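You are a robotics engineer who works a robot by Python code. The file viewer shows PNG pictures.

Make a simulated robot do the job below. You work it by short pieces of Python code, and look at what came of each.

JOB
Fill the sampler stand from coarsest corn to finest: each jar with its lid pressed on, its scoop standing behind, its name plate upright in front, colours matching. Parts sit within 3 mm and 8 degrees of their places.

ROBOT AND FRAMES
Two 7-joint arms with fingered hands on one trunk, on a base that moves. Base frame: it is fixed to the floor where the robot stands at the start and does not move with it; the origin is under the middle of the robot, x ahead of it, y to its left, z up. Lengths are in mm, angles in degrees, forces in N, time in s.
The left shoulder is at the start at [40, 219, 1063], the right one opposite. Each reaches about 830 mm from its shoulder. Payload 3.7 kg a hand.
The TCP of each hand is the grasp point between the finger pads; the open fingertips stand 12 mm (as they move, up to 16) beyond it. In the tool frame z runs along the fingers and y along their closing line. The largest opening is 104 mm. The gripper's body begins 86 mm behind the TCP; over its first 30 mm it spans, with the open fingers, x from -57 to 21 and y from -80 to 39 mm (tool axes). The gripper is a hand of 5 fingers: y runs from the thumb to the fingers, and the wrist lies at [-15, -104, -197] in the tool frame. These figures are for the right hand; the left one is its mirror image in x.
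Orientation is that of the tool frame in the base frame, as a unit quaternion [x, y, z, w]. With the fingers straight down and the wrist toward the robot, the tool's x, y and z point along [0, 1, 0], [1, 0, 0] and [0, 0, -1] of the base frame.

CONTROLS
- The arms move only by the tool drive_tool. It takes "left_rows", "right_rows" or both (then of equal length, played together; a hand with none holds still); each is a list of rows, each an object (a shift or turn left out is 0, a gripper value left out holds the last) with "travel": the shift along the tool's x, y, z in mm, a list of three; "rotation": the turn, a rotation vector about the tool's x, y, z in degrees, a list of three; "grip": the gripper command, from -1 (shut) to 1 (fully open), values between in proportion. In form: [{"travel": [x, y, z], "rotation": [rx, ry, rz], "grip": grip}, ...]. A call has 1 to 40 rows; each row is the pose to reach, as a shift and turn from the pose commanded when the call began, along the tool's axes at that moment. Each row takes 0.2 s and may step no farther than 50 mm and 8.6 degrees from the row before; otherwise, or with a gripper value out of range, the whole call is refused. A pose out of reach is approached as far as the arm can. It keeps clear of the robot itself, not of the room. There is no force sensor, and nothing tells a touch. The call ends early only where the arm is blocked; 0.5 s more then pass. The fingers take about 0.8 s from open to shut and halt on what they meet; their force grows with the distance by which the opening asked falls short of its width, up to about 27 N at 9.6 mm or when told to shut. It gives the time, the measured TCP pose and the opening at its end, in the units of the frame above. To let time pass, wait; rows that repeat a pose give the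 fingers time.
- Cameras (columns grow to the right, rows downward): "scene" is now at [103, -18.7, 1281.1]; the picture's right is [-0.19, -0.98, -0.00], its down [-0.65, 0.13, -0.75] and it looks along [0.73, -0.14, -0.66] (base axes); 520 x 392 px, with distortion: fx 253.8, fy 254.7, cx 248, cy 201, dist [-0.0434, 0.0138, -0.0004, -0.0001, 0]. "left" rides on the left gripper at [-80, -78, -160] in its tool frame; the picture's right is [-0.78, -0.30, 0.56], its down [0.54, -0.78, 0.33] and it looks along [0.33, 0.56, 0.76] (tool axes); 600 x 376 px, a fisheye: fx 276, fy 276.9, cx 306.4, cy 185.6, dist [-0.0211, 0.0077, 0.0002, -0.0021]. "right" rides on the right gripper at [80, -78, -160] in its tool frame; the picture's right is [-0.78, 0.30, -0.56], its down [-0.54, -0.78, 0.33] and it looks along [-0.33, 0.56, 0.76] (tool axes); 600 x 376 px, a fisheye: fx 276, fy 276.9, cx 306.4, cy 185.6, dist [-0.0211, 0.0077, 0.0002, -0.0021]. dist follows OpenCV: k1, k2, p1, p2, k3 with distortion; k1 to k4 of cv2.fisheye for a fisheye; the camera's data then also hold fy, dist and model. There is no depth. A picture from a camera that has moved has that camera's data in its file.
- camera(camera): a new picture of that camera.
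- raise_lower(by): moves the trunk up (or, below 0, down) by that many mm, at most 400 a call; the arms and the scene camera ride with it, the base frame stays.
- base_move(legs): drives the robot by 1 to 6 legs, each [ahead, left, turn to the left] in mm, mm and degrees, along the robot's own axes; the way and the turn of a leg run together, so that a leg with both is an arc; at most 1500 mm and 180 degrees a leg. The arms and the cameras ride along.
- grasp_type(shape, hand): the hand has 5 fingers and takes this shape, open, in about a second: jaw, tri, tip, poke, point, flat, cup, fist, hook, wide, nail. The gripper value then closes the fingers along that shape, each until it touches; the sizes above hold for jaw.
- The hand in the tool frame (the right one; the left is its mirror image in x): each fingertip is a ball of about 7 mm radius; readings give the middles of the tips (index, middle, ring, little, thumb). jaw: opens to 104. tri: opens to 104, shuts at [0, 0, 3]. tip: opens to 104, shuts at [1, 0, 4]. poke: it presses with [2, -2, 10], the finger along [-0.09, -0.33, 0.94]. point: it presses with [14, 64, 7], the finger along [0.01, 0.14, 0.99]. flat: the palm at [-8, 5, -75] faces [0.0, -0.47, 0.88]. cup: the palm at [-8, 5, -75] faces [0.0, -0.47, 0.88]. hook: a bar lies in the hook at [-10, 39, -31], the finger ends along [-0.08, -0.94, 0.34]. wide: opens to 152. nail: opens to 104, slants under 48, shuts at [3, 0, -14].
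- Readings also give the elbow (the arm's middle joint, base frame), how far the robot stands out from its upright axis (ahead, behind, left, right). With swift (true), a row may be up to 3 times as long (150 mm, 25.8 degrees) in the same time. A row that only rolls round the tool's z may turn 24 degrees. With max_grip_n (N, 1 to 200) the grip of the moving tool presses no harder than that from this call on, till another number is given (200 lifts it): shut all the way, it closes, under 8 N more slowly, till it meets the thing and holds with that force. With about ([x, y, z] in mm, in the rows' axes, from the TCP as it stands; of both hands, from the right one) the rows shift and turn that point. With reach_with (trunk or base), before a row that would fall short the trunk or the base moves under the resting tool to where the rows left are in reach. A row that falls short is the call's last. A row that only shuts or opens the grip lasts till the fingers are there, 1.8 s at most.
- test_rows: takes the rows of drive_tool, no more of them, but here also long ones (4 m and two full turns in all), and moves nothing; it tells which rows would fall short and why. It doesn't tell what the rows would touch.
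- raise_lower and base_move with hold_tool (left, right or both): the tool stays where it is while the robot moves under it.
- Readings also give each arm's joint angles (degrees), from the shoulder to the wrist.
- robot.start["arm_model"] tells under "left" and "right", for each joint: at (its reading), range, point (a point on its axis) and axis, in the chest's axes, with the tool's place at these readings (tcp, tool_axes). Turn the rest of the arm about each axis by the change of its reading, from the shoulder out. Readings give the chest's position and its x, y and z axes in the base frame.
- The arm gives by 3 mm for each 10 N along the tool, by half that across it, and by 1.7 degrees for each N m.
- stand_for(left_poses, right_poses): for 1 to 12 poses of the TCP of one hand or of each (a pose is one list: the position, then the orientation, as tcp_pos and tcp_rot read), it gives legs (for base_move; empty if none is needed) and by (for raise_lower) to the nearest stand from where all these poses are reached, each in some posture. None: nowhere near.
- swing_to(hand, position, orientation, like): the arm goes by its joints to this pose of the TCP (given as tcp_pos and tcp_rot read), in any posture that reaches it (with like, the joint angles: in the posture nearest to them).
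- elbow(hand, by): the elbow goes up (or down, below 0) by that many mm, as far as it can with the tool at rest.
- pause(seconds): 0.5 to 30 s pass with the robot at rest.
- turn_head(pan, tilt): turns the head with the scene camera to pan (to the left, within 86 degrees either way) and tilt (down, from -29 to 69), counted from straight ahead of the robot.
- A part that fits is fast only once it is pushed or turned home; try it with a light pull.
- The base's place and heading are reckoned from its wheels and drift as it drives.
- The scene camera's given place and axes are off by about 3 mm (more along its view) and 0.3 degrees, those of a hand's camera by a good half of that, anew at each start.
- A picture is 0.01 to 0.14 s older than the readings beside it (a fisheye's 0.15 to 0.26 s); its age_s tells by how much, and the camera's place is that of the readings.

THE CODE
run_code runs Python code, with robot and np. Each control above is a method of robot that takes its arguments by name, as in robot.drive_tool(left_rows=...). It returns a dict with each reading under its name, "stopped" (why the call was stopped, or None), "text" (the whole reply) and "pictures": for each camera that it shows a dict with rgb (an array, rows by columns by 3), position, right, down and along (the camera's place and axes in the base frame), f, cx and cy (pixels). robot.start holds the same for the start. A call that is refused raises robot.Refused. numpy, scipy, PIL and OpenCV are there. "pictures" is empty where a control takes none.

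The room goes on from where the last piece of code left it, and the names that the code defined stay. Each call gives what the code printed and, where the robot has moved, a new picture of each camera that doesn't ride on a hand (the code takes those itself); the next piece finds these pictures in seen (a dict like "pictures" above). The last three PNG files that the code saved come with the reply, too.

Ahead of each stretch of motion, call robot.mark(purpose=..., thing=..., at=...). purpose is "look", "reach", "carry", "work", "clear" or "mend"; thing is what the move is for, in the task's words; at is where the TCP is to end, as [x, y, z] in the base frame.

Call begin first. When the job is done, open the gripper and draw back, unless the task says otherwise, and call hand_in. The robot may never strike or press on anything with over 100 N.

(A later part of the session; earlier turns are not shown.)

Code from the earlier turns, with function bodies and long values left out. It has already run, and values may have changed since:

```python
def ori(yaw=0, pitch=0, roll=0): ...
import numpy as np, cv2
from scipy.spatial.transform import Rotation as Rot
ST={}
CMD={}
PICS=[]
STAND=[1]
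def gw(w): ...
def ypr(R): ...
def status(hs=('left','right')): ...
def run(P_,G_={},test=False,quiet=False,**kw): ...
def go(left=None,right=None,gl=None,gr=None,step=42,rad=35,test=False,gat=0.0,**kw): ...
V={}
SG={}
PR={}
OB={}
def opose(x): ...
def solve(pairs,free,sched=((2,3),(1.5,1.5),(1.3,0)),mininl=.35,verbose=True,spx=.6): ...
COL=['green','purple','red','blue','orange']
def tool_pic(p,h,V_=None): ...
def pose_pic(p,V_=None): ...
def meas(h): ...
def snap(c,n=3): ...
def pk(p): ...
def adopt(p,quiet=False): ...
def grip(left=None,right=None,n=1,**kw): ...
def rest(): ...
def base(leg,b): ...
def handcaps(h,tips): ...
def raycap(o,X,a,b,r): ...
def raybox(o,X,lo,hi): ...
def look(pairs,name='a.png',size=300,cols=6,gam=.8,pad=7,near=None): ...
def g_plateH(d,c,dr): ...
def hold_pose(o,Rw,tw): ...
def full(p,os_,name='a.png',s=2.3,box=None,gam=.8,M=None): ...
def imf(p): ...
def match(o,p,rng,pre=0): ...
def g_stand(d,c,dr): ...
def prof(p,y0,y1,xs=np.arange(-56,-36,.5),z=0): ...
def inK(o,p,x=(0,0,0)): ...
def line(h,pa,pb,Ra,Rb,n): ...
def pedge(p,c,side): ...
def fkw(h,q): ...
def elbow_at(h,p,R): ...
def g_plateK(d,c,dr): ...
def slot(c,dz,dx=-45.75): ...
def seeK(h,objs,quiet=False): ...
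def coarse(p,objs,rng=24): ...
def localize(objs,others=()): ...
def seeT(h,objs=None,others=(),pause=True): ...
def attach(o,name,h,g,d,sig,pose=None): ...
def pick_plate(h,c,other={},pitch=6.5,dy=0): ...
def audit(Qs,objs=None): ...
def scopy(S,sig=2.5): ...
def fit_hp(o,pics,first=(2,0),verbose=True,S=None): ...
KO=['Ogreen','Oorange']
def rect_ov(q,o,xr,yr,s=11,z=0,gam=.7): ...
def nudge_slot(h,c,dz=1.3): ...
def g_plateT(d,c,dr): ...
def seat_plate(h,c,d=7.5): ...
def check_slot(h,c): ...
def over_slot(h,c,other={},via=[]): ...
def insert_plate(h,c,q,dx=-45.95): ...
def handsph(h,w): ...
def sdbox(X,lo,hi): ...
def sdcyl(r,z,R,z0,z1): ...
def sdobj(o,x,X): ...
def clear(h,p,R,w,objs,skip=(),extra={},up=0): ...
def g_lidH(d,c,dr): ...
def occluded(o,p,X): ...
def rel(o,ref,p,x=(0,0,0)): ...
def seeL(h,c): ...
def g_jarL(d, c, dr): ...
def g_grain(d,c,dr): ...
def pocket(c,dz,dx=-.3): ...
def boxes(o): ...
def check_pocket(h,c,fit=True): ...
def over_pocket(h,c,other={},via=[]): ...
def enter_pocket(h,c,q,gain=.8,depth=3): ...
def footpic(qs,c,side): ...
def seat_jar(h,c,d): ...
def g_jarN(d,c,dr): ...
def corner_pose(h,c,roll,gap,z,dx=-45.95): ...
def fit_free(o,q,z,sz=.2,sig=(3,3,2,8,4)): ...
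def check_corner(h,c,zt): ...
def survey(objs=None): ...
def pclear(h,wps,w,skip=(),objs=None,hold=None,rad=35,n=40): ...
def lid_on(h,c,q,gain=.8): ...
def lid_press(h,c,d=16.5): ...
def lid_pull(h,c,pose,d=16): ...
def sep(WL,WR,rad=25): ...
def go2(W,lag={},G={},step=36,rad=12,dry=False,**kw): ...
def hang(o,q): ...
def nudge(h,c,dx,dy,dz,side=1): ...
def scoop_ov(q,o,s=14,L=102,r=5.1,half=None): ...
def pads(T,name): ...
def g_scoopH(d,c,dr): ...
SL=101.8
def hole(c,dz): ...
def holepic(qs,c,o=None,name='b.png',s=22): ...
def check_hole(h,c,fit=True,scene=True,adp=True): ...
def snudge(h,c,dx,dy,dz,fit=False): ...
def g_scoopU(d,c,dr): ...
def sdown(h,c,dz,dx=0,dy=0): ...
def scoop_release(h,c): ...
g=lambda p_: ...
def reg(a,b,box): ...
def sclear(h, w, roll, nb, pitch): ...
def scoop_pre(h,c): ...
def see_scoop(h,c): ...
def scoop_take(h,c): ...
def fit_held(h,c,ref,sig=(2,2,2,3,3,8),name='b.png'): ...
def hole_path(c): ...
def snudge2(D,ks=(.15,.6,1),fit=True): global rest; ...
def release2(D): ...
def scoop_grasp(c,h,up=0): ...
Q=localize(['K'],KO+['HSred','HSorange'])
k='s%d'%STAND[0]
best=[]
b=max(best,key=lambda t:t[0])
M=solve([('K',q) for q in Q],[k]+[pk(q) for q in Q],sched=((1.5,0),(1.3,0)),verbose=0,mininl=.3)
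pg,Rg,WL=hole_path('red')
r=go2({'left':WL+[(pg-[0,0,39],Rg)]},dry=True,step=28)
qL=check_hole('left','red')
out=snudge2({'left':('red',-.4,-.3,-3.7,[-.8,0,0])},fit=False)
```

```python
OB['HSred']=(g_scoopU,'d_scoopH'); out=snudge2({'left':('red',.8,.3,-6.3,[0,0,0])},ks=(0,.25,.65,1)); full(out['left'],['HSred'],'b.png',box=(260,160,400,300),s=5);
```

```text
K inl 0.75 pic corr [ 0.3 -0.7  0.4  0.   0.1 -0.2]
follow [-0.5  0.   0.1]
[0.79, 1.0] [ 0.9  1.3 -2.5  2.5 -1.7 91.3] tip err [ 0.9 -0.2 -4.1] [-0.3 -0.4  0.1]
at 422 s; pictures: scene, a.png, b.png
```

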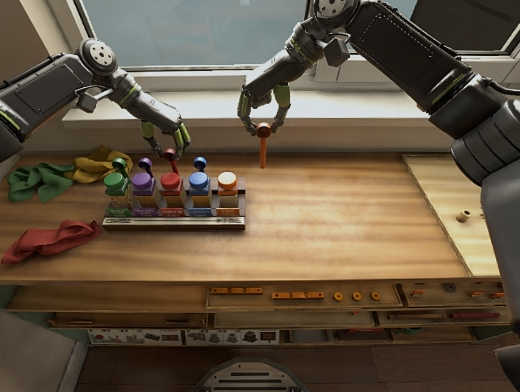

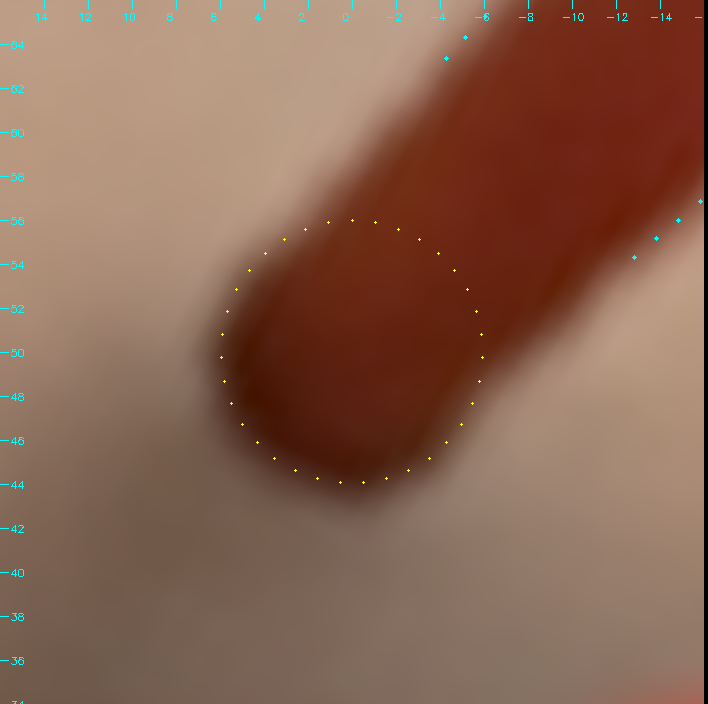

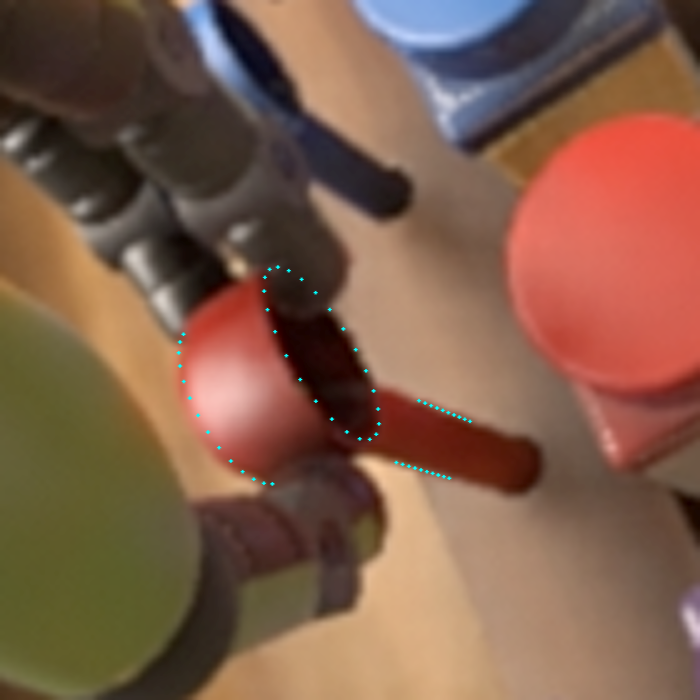

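```python
out=snudge2({'left':('red',-.2,0,-27.8,[0,0,0])},ks=(.15,.45,.75,.93,1))
b,a=inK('HSred',out['left'],(0,0,-SL)); assert b[2]-18.8<-29.5
Q=release2({'left':'red'})
```

```text
K inl 0.77 pic corr [-0.4 -0.9 -0.5  0.   0.1 -0.2]
follow [-0.9 -0.6  1.5]
[0.79, 0.92] [ 1.1  1.8 -2.2  2.5 -1.5 90.4] tip err [  0.8  -0.7 -30.2] [-0.1 -0.4 -0.7]
left tcp [627.8 417.9 941.1] ypr [-93.7  -1.4  -1.9] err [-0.8 -0.2 -0.5] [-0.1  0.1 -0.1] w 40.8 q [86, 34, -85, 57, 120, -80, -71] t 424.6
  tips left [[-8.7, 26.4, 3.6], [8.1, 26.2, 4.5], [0.6, -28.8, 2.5]]
Upurple [-0.7  0.3 89.9] [ 1.  -0.4 -5.3]
Ugreen [ 0.1 -1.5 90.5] [ 0.3 -1.1 -1. ]
Ublue [ 0.5  0.1 89.9] [ 0.  -0.1 -0.8]
Ured [-0.2 -0.5 89.7] [ 0.3 -0.3  6.6]
at 425 s; pictures: scene, b.png, a.png
```

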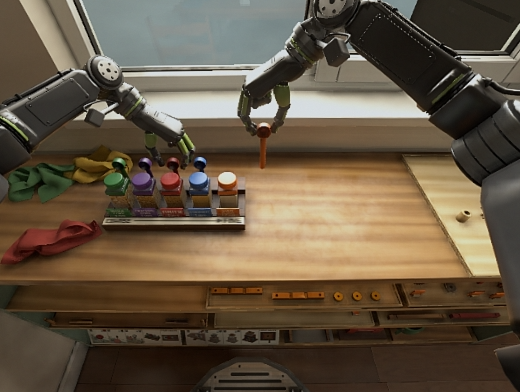

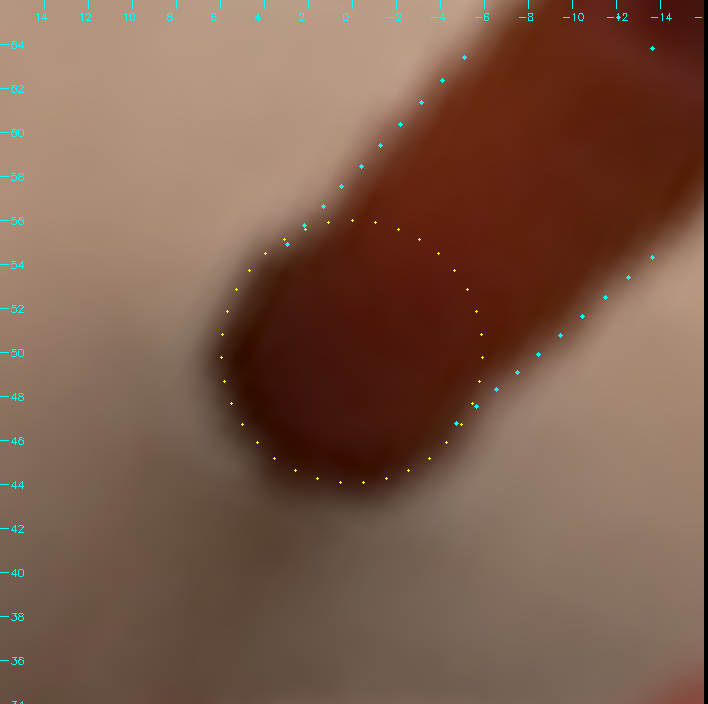

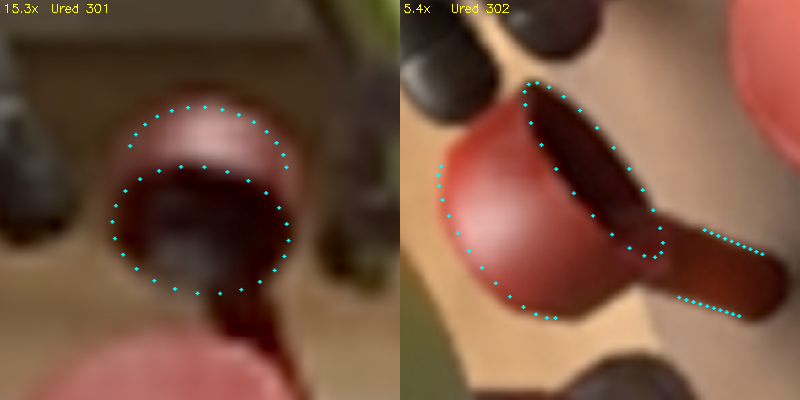

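```python
PL=list(PICS.values()) if isinstance(PICS,dict) else PICS
byk={pk(p_):p_ for p_ in PL}; num=lambda p_:int(pk(p_)[1:])
def yawfit(o,qs,y0s=(-8,0,8)):
    res=[]; v0=V[o].copy()
    for y in y0s:
        V[o]=v0.copy(); V[o][5]=V['K'][5]+y; PR[o]=V[o].copy(); SG[o][:]=[1.5,1.5,1.5,1,1,15]
        M=solve([(o,q) for q in qs],[o],sched=((2.5,0),(2,0),(1.3,0),(1.3,0)),mininl=0.3,verbose=0)
        res.append((round(V[o][5]-V['K'][5],1),round(float(np.mean([m['inl'] for m in M])),2) if M else 0))
    V[o]=v0; PR[o]=v0.copy(); return res
since={'Upurple':178,'Ugreen':259,'Ublue':259,'Ured':301}
for o,n0 in since.items():
    for cam in ('left','right','scene'):
        qs=[p_ for p_ in PL if num(p_)>=n0 and p_['cam']==cam and o in p_.get('objs',[]) and np.abs(V[pk(p_)]).sum()>0]
        keep=[]
        for q in qs:
            m=match(o,q,1.5)
            if m and m['vis'].sum()>25 and m['inl']>.45 and (cam=='scene' or np.linalg.norm(pose_pic(q)[0]-V[o][:3])<290): keep.append(q)
        if keep: print(o,cam,[num(q) for q in keep][-8:],yawfit(o,keep[-8:]))
```

```text
Upurple left [247, 253, 260, 291, 294, 295, 298, 302] [(np.float64(-3.2), 0.75), (np.float64(-3.2), 0.75), (np.float64(-3.1), 0.75)]
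Upurple right [201, 202, 203, 204, 207, 208, 256, 261] [(np.float64(-3.4), 0.8), (np.float64(-3.3), 0.79), (np.float64(6.1), 0.68)]
Upurple scene [280, 283, 286, 289, 292, 296, 299, 301] [(np.float64(-4.1), 0.98), (np.float64(-4.0), 0.98), (np.float64(-4.0), 0.97)]
Ugreen left [260] [(np.float64(-1.4), 0.76), (np.float64(-0.3), 0.83), (np.float64(-0.1), 0.83)]
Ugreen scene [280, 283, 286, 289, 292, 296, 299, 301] [(np.float64(-0.9), 0.98), (np.float64(-0.9), 0.98), (np.float64(-0.8), 0.98)]
Ublue left [291, 294, 295, 298, 302] [(np.float64(2.3), 0.85), (np.float64(2.5), 0.88), (np.float64(2.6), 0.88)]
Ublue right [261] [(np.float64(0.0), 0.85), (np.float64(0.1), 0.85), (np.float64(0.1), 0.85)]
Ublue scene [280, 283, 286, 289, 292, 296, 299, 301] [(np.float64(0.4), 0.97), (np.float64(0.6), 0.97), (np.float64(0.7), 0.97)]
Ured left [302] [(np.float64(-7.3), 0.61), (np.float64(7.3), 0.86), (np.float64(7.3), 0.88)]
Ured scene [301] [(np.float64(4.9), 0.97), (np.float64(5.5), 0.97), (np.float64(6.2), 0.97)]
at 425 s; pictures: none, as the robot has not moved
```

```python
V['Ured'][5]=V['K'][5]+7; adopt(Q[1]); p,R=CMD['left']; t=np.r_[V['Ured'][:2]+[-.1,.5],p[2]+.5]; print(t-p)
robot.mark(purpose='mend',thing='red scoop',at=t.tolist())
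run({'left':[(t,R)]},quiet=True)
grip(left=-1,max_grip_n=8); rest()
def look_U(o,h):
    Q=[snap(c) for c in('scene','left','right')]
    for q in Q: q['objs']=list(KO)
    Q[0]['sib']={'left':Q[1],'right':Q[2]}
    solve([('K',q) for q in Q],[pk(q) for q in Q],sched=((2,3),(1.5,0),(1.3,0)),verbose=0,mininl=0); q=Q[1 if h=='left' else 2]
    print(yawfit(o,[q]),yawfit(o,[Q[0]])); SG[o][:]=[1.5,1.5,1.5,1.5,1.5,15]
    solve([(o,q),(o,Q[0])],[o],sched=((2.5,0),(2,0),(1.3,0)),mininl=0,verbose=0); b,a=inK(o,q); print(o,(b-[50,(2-COL.index(o[1:]))*68,0]).round(1),a.round(1),tool_pic(q,h)[0].round(1),np.array(ST[h+'_fingertips'])[[0,1,4]].tolist())
    look([(o,Q[0]),(o,q)],'a.png',size=550,cols=2,pad=10); return Q
Q=look_U('Ured','left')
```

```text
left true tcp [627.7 417.9 942.3] ypr [-93.6  -1.4  -1.9] vs cmd [-0.9 -0.2  0.6] [-0.1  0.1  0. ]
[ 1.26 -1.06  0.5 ]
left tcp [630.2 415.5 942. ] ypr [-93.7  -1.4  -1.9] err [ 1.3 -1.4 -0.8] [ 0.  -0.  -0.1] w 25.5 q [86, 34, -85, 56, 120, -80, -71] t 427.1
  tips left [[-9.1, 20.1, 4.3], [9.2, 13.4, 3.1], [0.2, -18.3, 1.8]]
[(np.float64(-8.0), 0), (np.float64(0.0), 0), (np.float64(8.0), 0)] [(np.float64(-12.4), 0.91), (np.float64(-11.9), 0.91), (np.float64(-11.5), 0.91)]
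Ured [-3.  -1.4 88.7] [ 0.7 -1.3 -2.5] [629.1 416.5 943.1] [[-9.1, 20.1, 4.3], [9.3, 13.1, 2.2], [-0.4, -20.3, 2.1]]
at 428 s; pictures: scene, a.png
```

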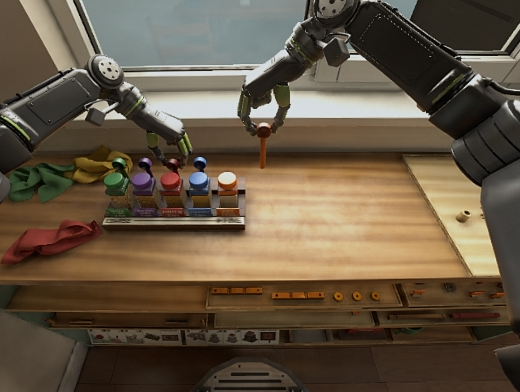

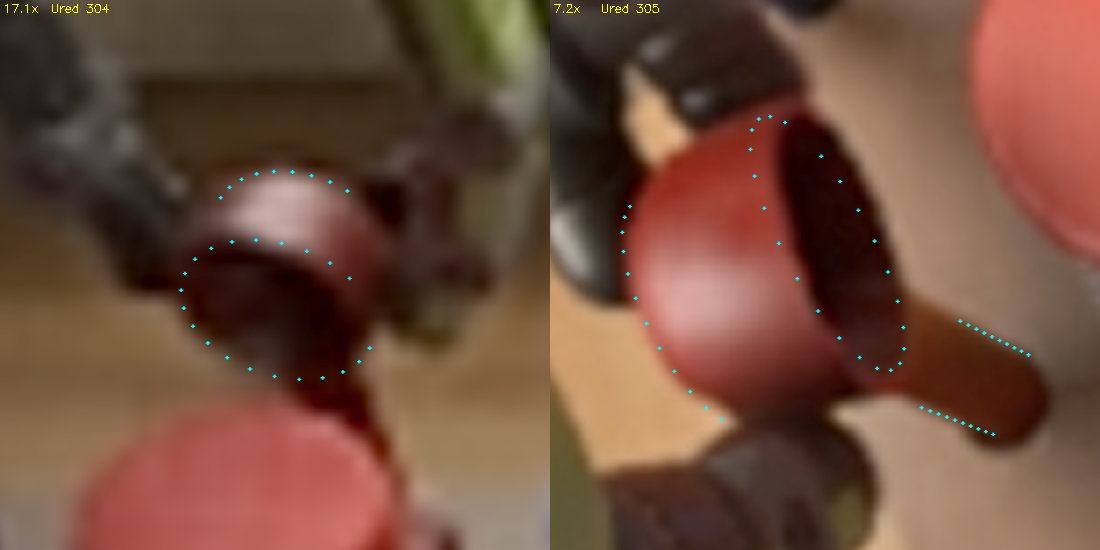

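```python
o='Ured'; Rk,t_=hole('red',-31.3); res=[]
for dx,dy,yw in ((-4,-1,-8),(-5,-2,-12),(-5,-3,-3),(-3,-2,-15),(-6,-1,-6)):
    V[o]=np.r_[t_+[dx,dy,0],-dy*.55,dx*.55,V['K'][5]+yw]; PR[o]=V[o].copy(); SG[o][:]=[3,3,1.5,2,2,15]
    M=solve([(o,Q[1]),(o,Q[0])],[o],sched=((4,1),(2.5,0),(2,0),(1.3,0)),mininl=0,verbose=0); b,a=inK(o,Q[1]); res.append((M[0]['inl']+.3*M[1]['inl'],V[o].copy())); print((b-[50,0,0]).round(1),a.round(1),[round(m['inl'],2) for m in M])
V[o]=max(res,key=lambda t:t[0])[1]; PR[o]=V[o].copy()
look([(o,Q[0]),(o,Q[1])],'a.png',size=550,cols=2,pad=14); full(Q[1],[],'b.png',box=(240,150,400,300),s=6);
```

```text
[-4.9 -1.7 90.1] [ 1.  -3.5 -9.8] [0.79, 0.88]
[-4.9 -1.7 90. ] [  0.9  -3.6 -10.2] [0.76, 0.91]
[-5.  -1.7 90.1] [ 1.2 -3.4 -9.6] [0.74, 0.85]
[-4.1 -1.7 89.4] [  1.7  -2.1 -14. ] [0.62, 0.91]
[-5.  -1.7 90.2] [ 0.9 -3.6 -9.8] [0.79, 0.88]
at 428 s; pictures: a.png, b.png
```

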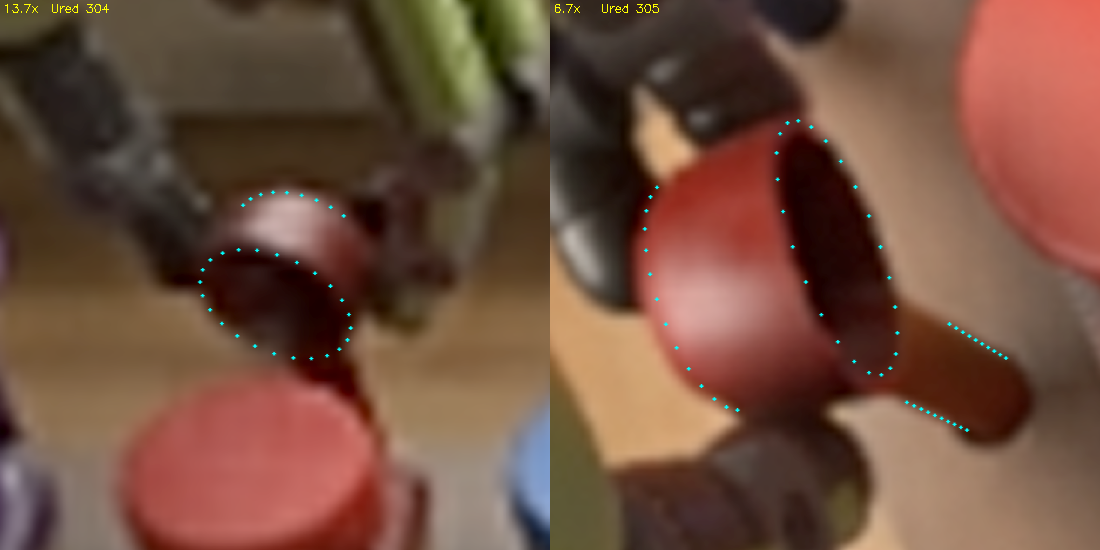

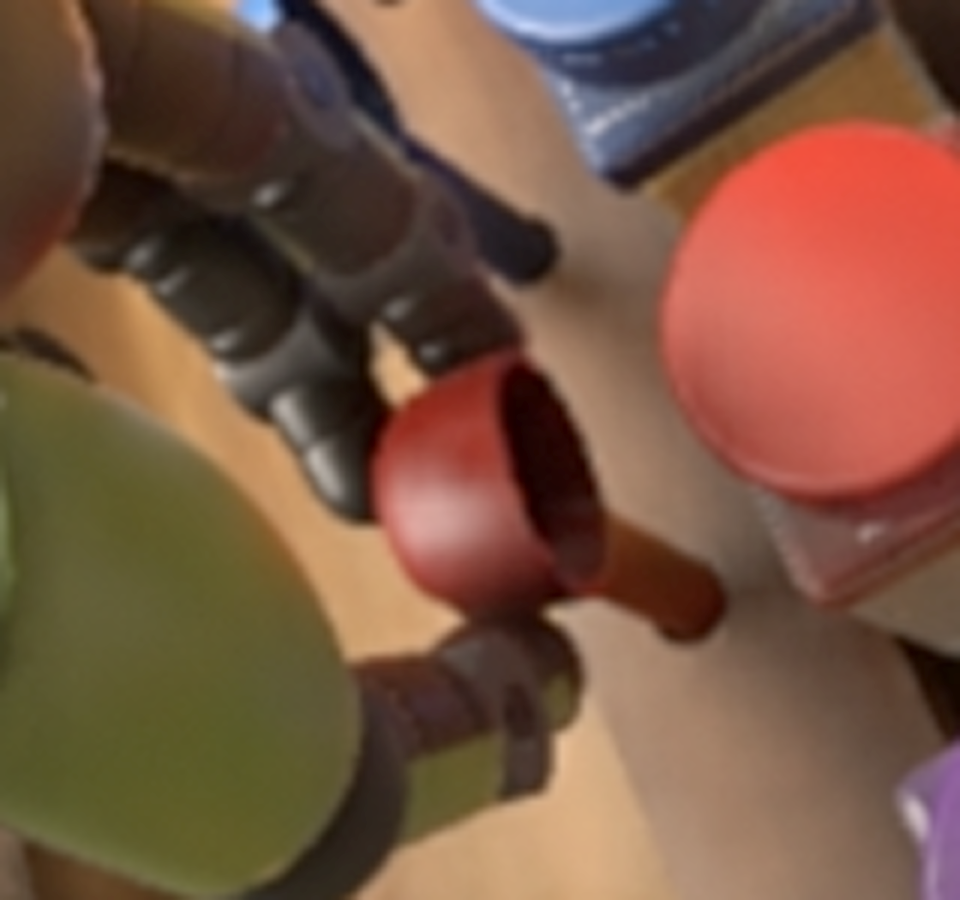

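```python
adopt(Q[1]); p,R=CMD['left']; Rs,ts=opose(V[o]); Rk,td=hole('red',-31.3); td[2]=ts[2]+.2
dR=Rk@Rs.T; rvv=Rot.from_matrix(dR).as_rotvec(); rows=[]
for u in (.35,.75,1):
    Ru=Rot.from_rotvec(rvv*u).as_matrix(); rows.append((ts+(td-ts)*u+Ru@(p-ts),Ru@R))
print(rows[-1][0]-p,ypr(rows[-1][1]))
robot.mark(purpose='mend',thing='red scoop',at=rows[-1][0].tolist())
run({'left':rows}); rest()
V[o]=np.r_[td,0,0,V['K'][5]]; PR[o]=V[o].copy(); Q=look_U(o,'left')
```

```text
left true tcp [629.1 416.5 943.1] ypr [-93.6  -1.5  -2. ] vs cmd [ 0.2 -0.3  0.3] [ 0.   0.1 -0. ]
[ 4.89  2.35 -0.12] [-83.87  -0.71  -5.57]
left tcp [632.9 418.1 941.9] ypr [-83.8  -0.6  -5.6] err [-1.1 -0.7 -1.1] [-0.2  0.   0.1] w 19.6 q [87, 35, -86, 56, 121, -76, -62] t 428.6
[(np.float64(-3.8), 0.69), (np.float64(1.2), 0.75), (np.float64(1.3), 0.75)] [(np.float64(-3.4), 0.91), (np.float64(-2.7), 0.91), (np.float64(-0.6), 0.97)]
Ured [ 0. -0. 90.] [ 0.5 -0.3  1. ] [634.1 418.7 943.4] [[-9.4, 19.3, 3.2], [9.3, 11.8, 3.4], [-0.1, -19.9, 2.7]]
at 429 s; pictures: scene, a.png
```

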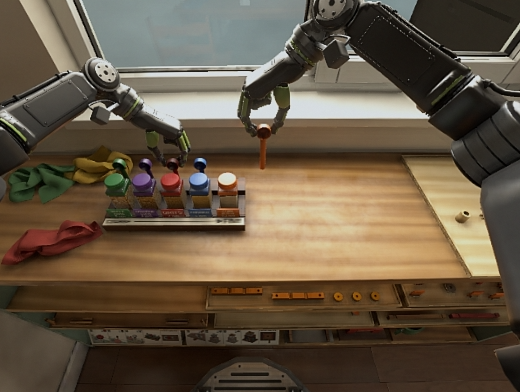

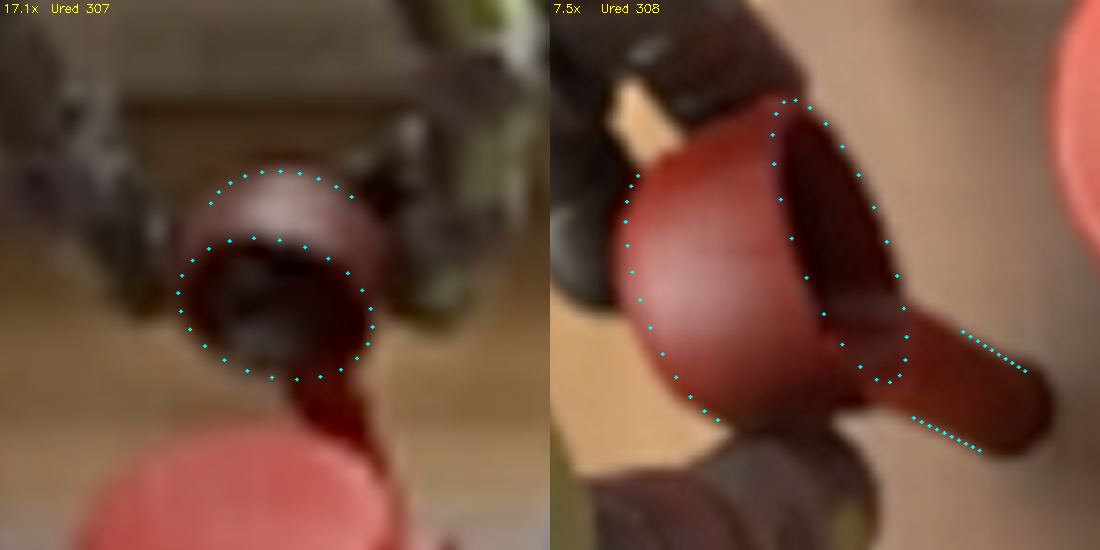

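```python
p,R=CMD['left']; robot.mark(purpose='clear',thing='red scoop',at=(p+[0,0,60]).tolist())
run({'left':[(p,R)]*3},{'left':[-1,gw(28),gw(40)]},max_grip_n=2); rest()
Q=look_U('Ured','left')
```

```text
left tcp [632.9 418.  941.6] ypr [-83.9  -0.7  -5.6] err [-1.1 -0.8 -1.4] [-0.1  0.  -0.1] w 40.0 q [86, 35, -86, 56, 121, -76, -62] t 430.9
[(np.float64(-0.5), 0.83), (np.float64(-0.5), 0.83), (np.float64(-0.3), 0.81)] [(np.float64(-2.5), 0.97), (np.float64(-1.9), 0.95), (np.float64(-0.7), 0.97)]
Ured [-0.   0.4 89.4] [-0.1 -0.5 -0.7] [634.2 418.8 943.2] [[-8.2, 27.0, 3.8], [8.7, 26.4, 3.7], [0.1, -28.7, 3.5]]
at 431 s; pictures: scene, a.png
```

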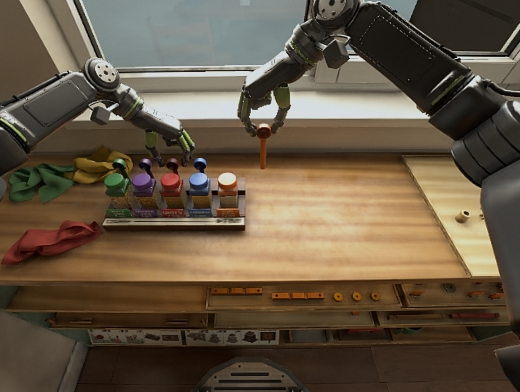

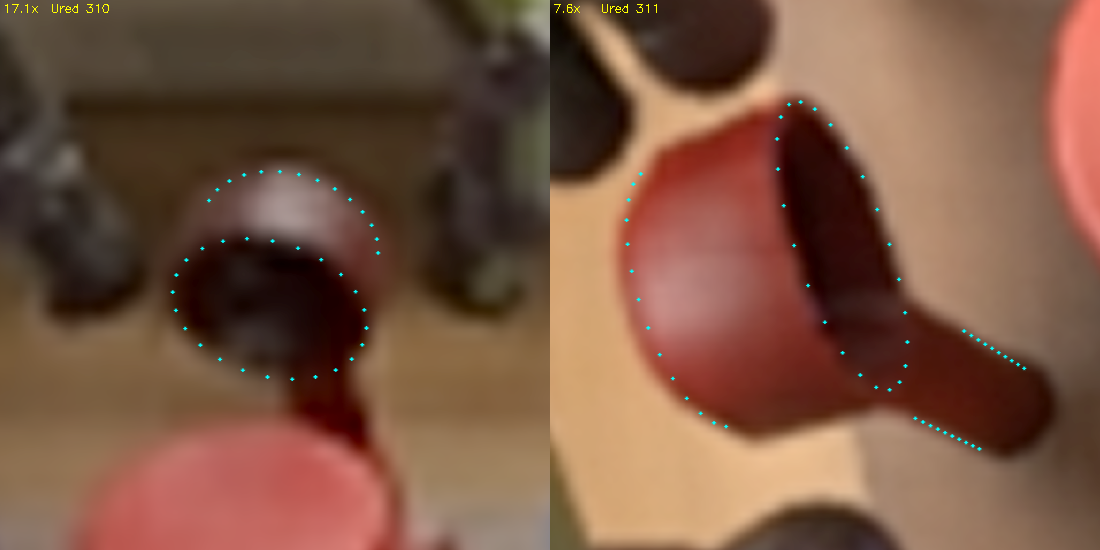

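```python
status(['right']); adopt(Q[1],True); adopt(Q[2])
fit_held('right','orange','K',sig=(1,1,1,2,2,3),name='c.png')
p,R=CMD['left']; WL=[(p+[0,0,60],R),(np.array([490,600,1035.]),ori(-85))]
V['HSorange'][5]=min(V['HSorange'][5],-88.5)
pb,Rb,WR=hole_path('orange'); print(ypr(Rb),elbow_at('right',pb,Rb))
r=go2({'left':WL,'right':WR+[(pb-[0,0,39],Rb)]},{'right':3},dry=True,step=30); print(r); assert r[3].startswith('every') and r[2]>185
robot.mark(purpose='carry',thing='orange scoop',at=pb.tolist())
go2({'left':WL,'right':WR},{'right':3},step=28,rad=14,max_grip_n=10)
qR=check_hole('right','orange'); full(qR,['HSorange']+[o for o in KO if o[0]=='U'],'a.png',box=(142,120,382,340),s=4);
```

```text
right tcp [ 585.4  201.4 1062.3] ypr [86.7 -0.5 -0.1] err [ 0.2  0.1 -0.5] [ 0. -0. -0.] w 24.8 q [91, 22, -70, 69, 108, -81, -41] t 431.4
right true tcp [ 585.4  200.4 1062.7] ypr [86.7 -0.5 -0.1] vs cmd [ 0.3 -0.9 -0.1] [ 0.  0. -0.]
HSorange [  0.1   0.4  -3.2   0.1   0.4 -88. ] -> [ -0.8   0.5  -2.1   0.8   0.6 -87.1] [0.87, 0.81] [[9.2, 19.4, 3.1], [-9.6, 16.7, 3.8], [0.0, -20.0, 1.8]]
[86.15  0.56 -0.94] (array([ 83.,   8., -70.,  56.,  99., -73., -45.]), np.float64(0.0), array([ 403.,   -6., 1126.]))
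(12, (370, 224), 224, 'every row is in reach\n')
left tcp [ 489.6  600.8 1031.9] ypr [-85.4   0.3   0.6] err [-0.4  0.8 -3.1] [-0.2 -0.6 -0.4] w 39.9 q [91, 75, -78, 89, 124, -88, -66] t 434.2
right tcp [624.  282.9 978.6] ypr [86.   0.7 -0.8] err [-0.2  1.2 -0.6] [ 0.2  0.1 -0.1] w 24.9 q [84, 7, -71, 53, 100, -73, -47] t 434.2
  K inl 0.92 pic corr [ 0.1 -0.1 -0.2 -0.1 -0.1  0. ]
right true tcp [623.7 282.6 978.6] ypr [85.9  0.6 -0.7] vs cmd [-0.5  0.9 -0.6] [ 0.   0.2 -0.2]
[0.86, 0.73] [ -0.4   0.7  -2.6   0.6   0.8 -88. ] tip err [-0.6  0.8  4.9] [-0.2 -0.   0.3]
at 435 s; pictures: scene, c.png, b.png, a.png
```

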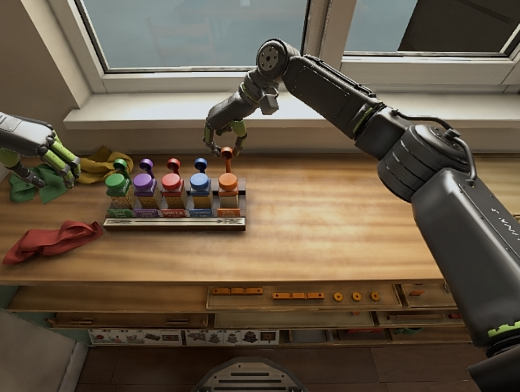

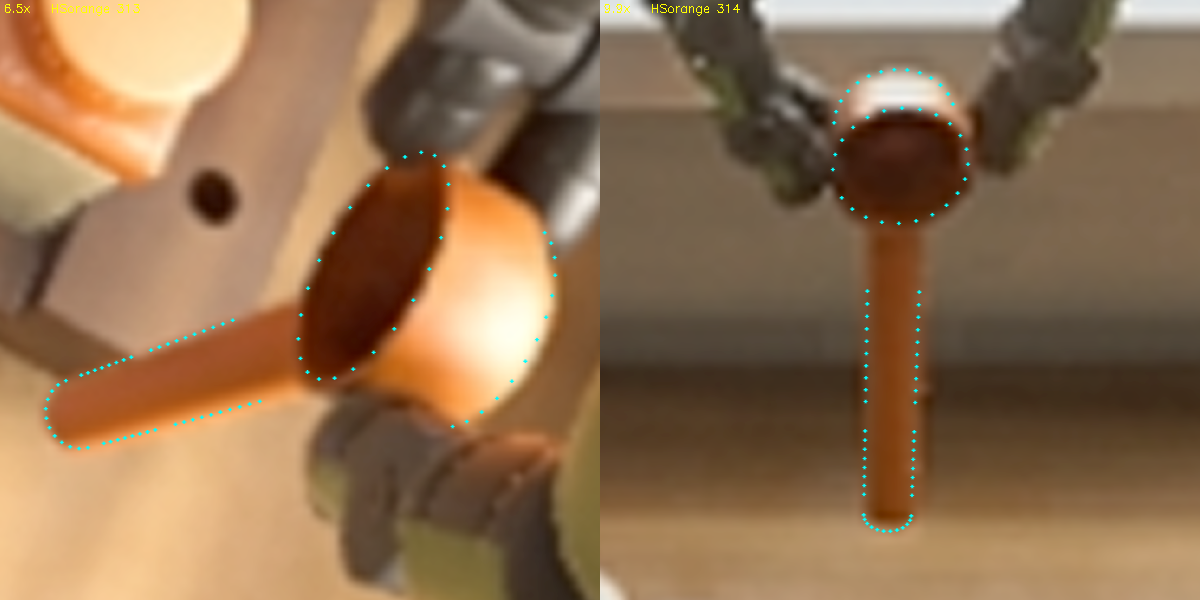

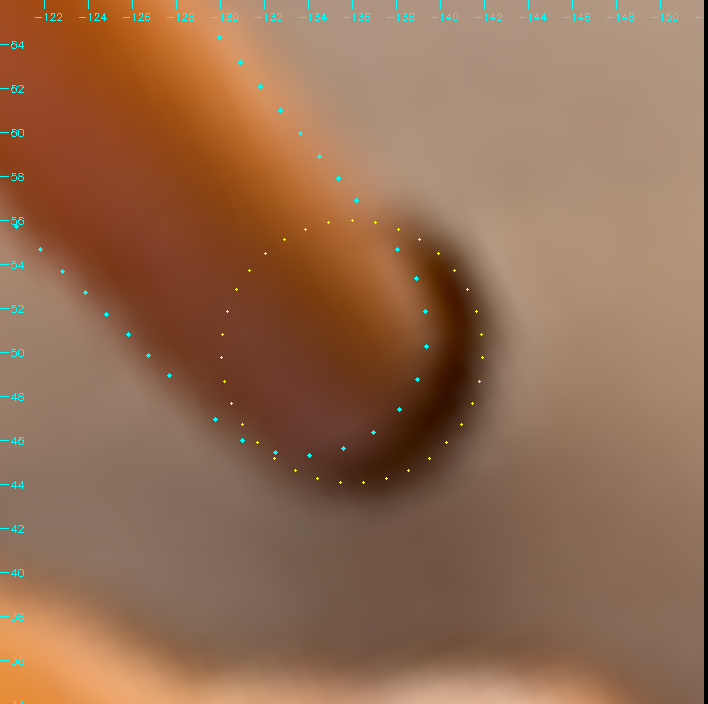

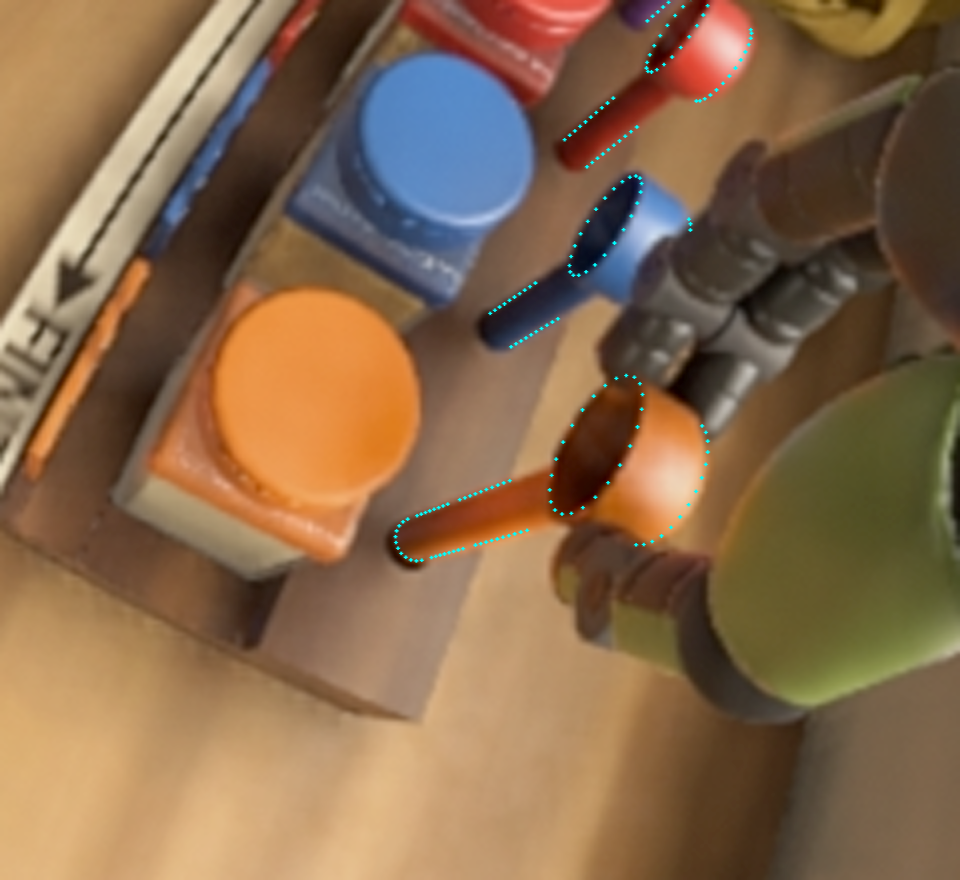

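```python
out=snudge2({'right':('orange',.5,-.3,-3,[0,0,0])},fit=False)
```

```text
K inl 0.90 pic corr [ 0.7 -0.4  0.1 -0.  -0.1  0. ]
follow [0.3 0.5 1.2]
[ -0.4   0.7  -2.6   0.6   0.8 -88. ] tip err [0.3 1.1 3.1] [-0.2 -0.1  0.4]
at 436 s; pictures: scene, b.png
```

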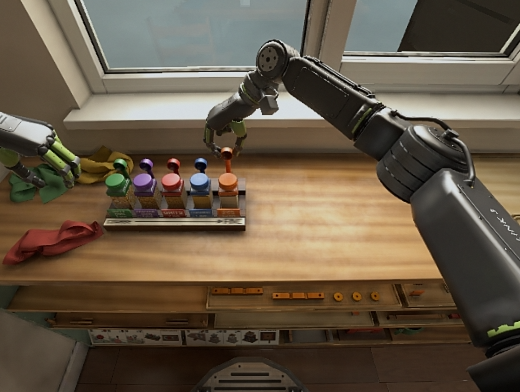

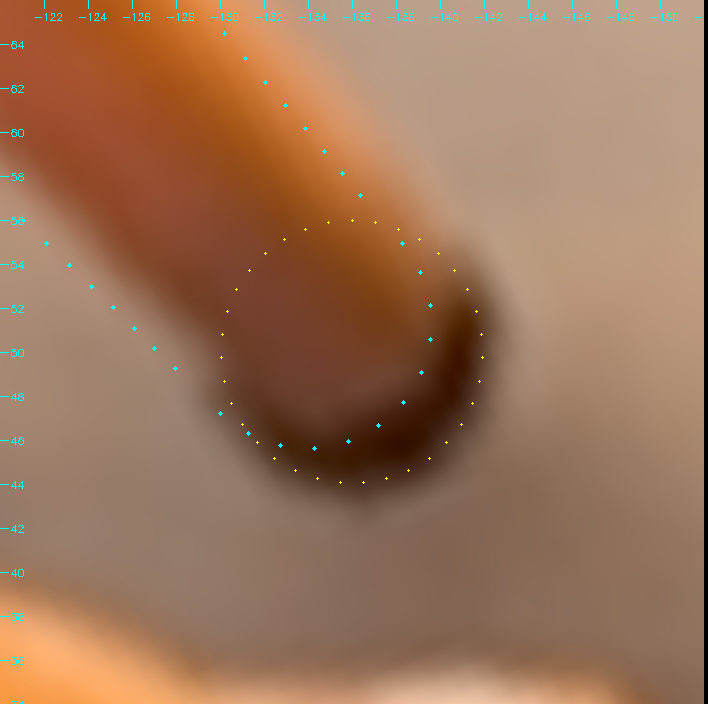

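```python
o='HSorange'; q=out['right']; PR[o]=V[o].copy(); SG[o][:]=[.5,.5,.4,1.5,1.5,1.5]
solve([(o,q)],[o],sched=((3,0),(2,0),(1.3,0)),mininl=0,verbose=0); b,a=inK(o,q,(0,0,-SL)); print(V[o].round(1),(b-[50,-136,18.8]).round(1),a.round(1),solve.M[0]['inl']); status(['right']); print(np.array(ST['right_fingertips'])[[0,1,4]].tolist())
holepic([q],'orange',o,'b.png'); look([(o,qR),(o,q)],'a.png',size=600,cols=2)
```

```text
[ -0.5   0.5  -2.5   1.2   2.4 -87.5] [-0.7 -1.8  3.2] [-1.7  0.6  0.8] 0.7647058823529411
right tcp [624.9 283.  977.3] ypr [86.   0.7 -0.8] err [0.7 0.7 1.7] [ 0.1 -0.1  0.1] w 23.4 q [84, 7, -71, 52, 100, -73, -48] t 435.9
[[9.0, 18.9, 2.8], [-9.6, 16.7, 3.8], [-0.8, -20.1, 2.7]]
at 436 s; pictures: b.png, a.png
```

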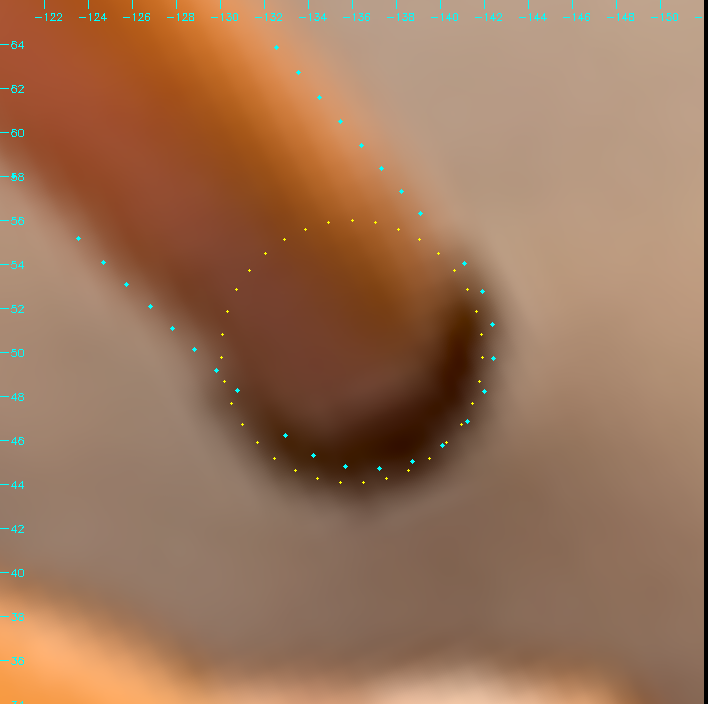

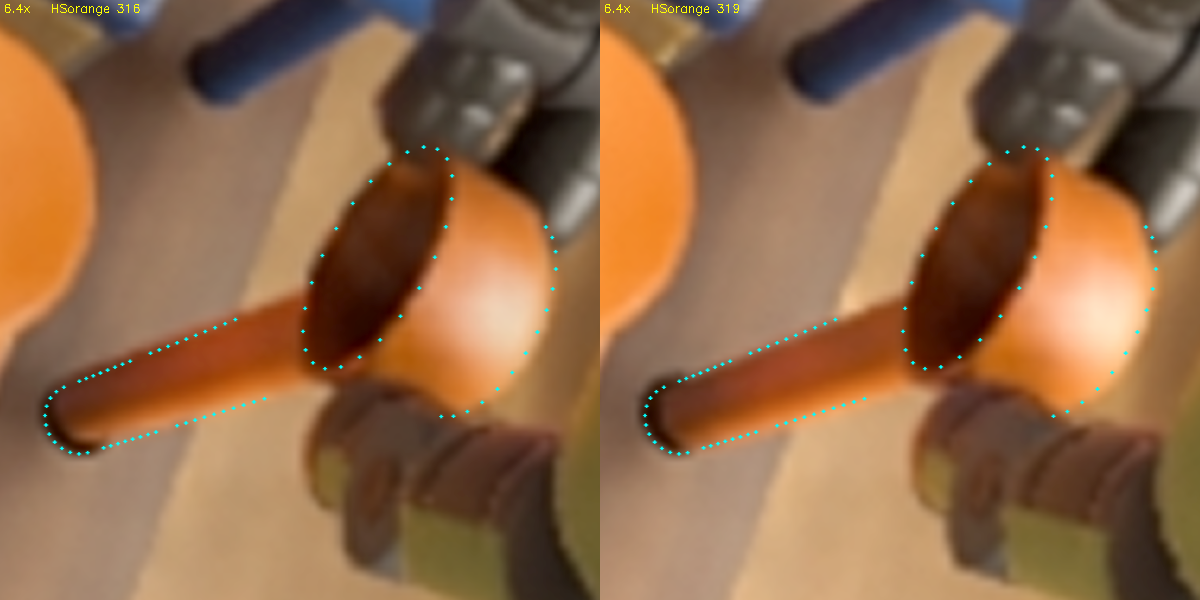

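```python
V[o]=np.array([-.4,.7,-2.6,0.,.9,-88.]); PR[o]=V[o].copy()
out=snudge2({'right':('orange',-1.1,-.6,-1.5,[0,0,0])},ks=(.3,1),fit=False)
```

```text
K inl 0.93 pic corr [ 1.   0.2  0.1 -0.1 -0.  -0. ]
follow [-0.5  0.3  2.2]
[ -0.4   0.7  -2.6   0.    0.9 -88. ] tip err [-0.6  0.2  2.6] [-0.2 -0.7  0.3]
at 437 s; pictures: scene, b.png
```

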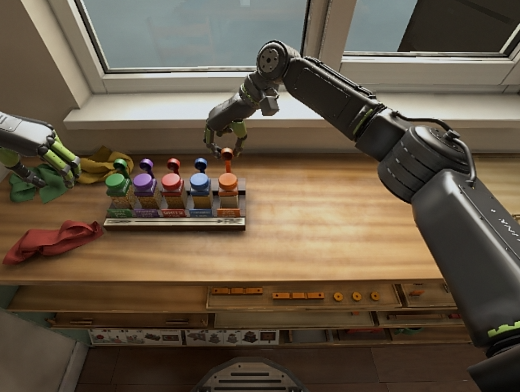

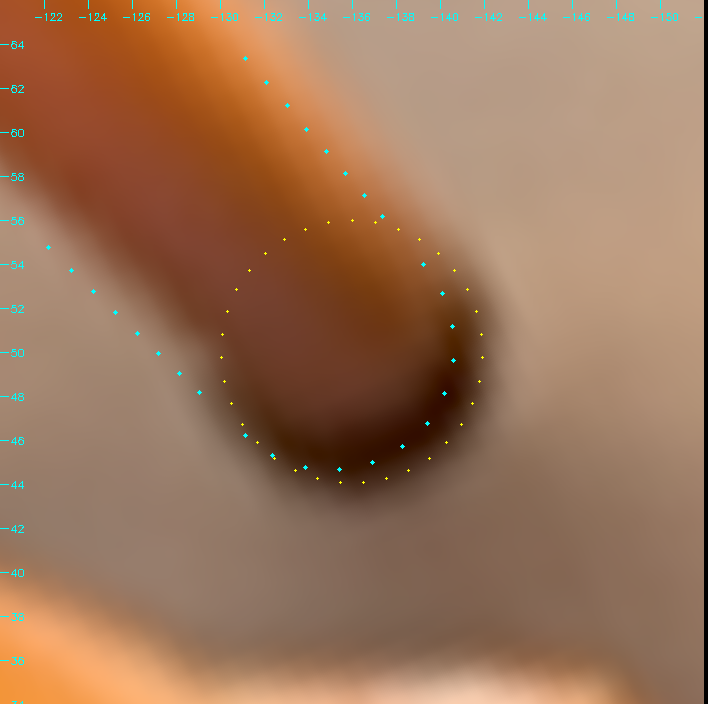

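```python
q=out['right']; qs=snap('scene'); qs['objs']=KO+[o]; qs['sib']={'right':q,'left':snap('left')}; solve([('K',qs)],[pk(qs)],verbose=0,mininl=0)
OB[o]=(g_scoopU,'d_scoopH'); v0=V[o].copy()
for z0 in (-2.6,-5.5):
    V[o]=v0.copy(); V[o][2]=z0; PR[o]=V[o].copy(); SG[o][:]=[1.5,1.5,2.5,2.5,2.5,4]
    M=solve([(o,q),(o,qs)],[o],sched=((3,0),(2,0),(1.3,0)),mininl=0,verbose=0); b,a=inK(o,q,(0,0,-SL)); print(V[o].round(1),(b-[50,-136,18.8]).round(1),a.round(1),[round(m['inl'],2) for m in M])
look([(o,q),(o,qs)],'a.png',size=650,cols=2,pad=16); status(['right']); print(np.array(ST['right_fingertips'])[[0,1,4]].tolist(),tool_pic(q,'right')[0].round(1))
P3=[byk_ for byk_ in (list(PICS.values()) if isinstance(PICS,dict) else PICS) if byk_['cam']=='right'][-5:]
for p_ in P3: print(pk(p_),tool_pic(p_,'right')[0].round(1),'bowl',reg(P3[0],p_,(285,222,312,248)))
```

```text
[  0.7   0.2  -3.7  -2.    0.6 -85.6] [3.7 1.8 1.6] [-0.1 -2.7  2.7] [0.84, 1.0]
[  0.8   0.1  -3.9  -2.    0.7 -85.6] [3.6 1.7 1.4] [-0.2 -2.7  2.7] [0.84, 0.98]
right tcp [621.1 282.8 976.1] ypr [86.   0.8 -0.8] err [-2.   1.1  2. ] [ 0.3 -0.1  0.1] w 23.8 q [83, 7, -71, 53, 100, -73, -47] t 437.2
[[9.0, 18.9, 2.8], [-9.6, 16.7, 3.8], [0.1, -19.2, 2.9]] [622.6 282.  976.3]
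p312 [ 585.4  200.4 1062.7] bowl (array([0., 0.]), 1.0)
p313 [ 585.   201.4 1062. ] bowl (array([-0.03,  0.02]), 1.0)
p316 [623.7 282.6 978.6] bowl (array([-0.32, -0.21]), 0.99)
p319 [624.5 282.8 976.8] bowl (array([-0.41,  0.11]), 0.99)
p320 [622.6 282.  976.3] bowl (array([-0.72, -0.23]), 0.99)
at 437 s; pictures: a.png
```

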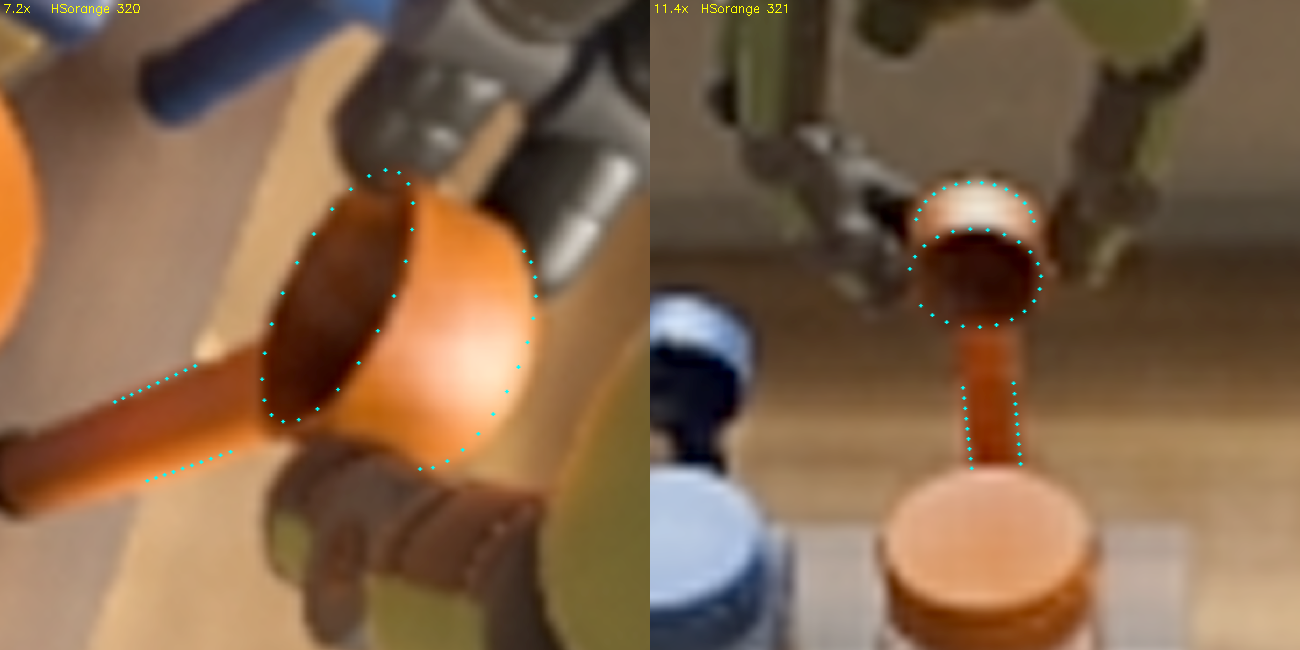

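```python
robot.mark(purpose='mend',thing='orange scoop',at=(CMD['right'][0]+[0,0,4.5]).tolist())
out=snudge2({'right':('orange',0,0,4.5,[0,0,0])},ks=(.6,1),fit=True); print(tool_pic(out['right'],'right')[0].round(1))
```

```text
K inl 0.86 pic corr [ 0.9 -0.  -0.3 -0.1 -0.   0. ]
follow [ 0.1 -0.5  0.8]
[0.81, 0.95] [  0.8   0.3  -4.1  -2.    0.8 -86.1] tip err [3.9 0.7 4.4] [-0.3 -2.6  2.2]
[623.2 281.2 979.5]
at 438 s; pictures: scene, b.png
```

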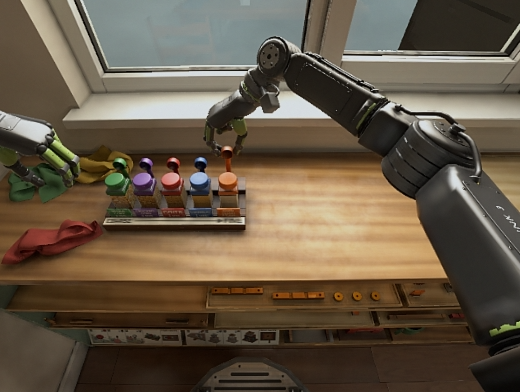

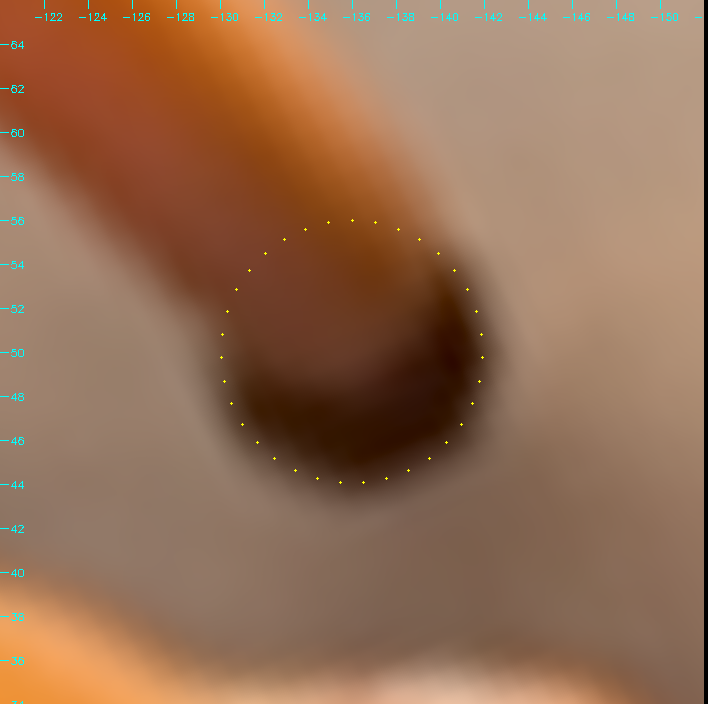

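```python
out=snudge2({'right':('orange',.5,-.9,-1,[0,1.9,0])},ks=(0,1),fit=True); print(tool_pic(out['right'],'right')[0].round(1))
```

```text
K inl 0.84 pic corr [ 1.3 -0.8  0.3 -0.   0.   0.1]
follow [-0.3  0.   0.9]
[0.77, 0.91] [  0.8   0.7  -4.3  -1.9   0.9 -85.2] tip err [0.6 0.  3.2] [-0.4 -1.   3.1]
[623.3 280.8 978.5]
at 440 s; pictures: scene, b.png
```

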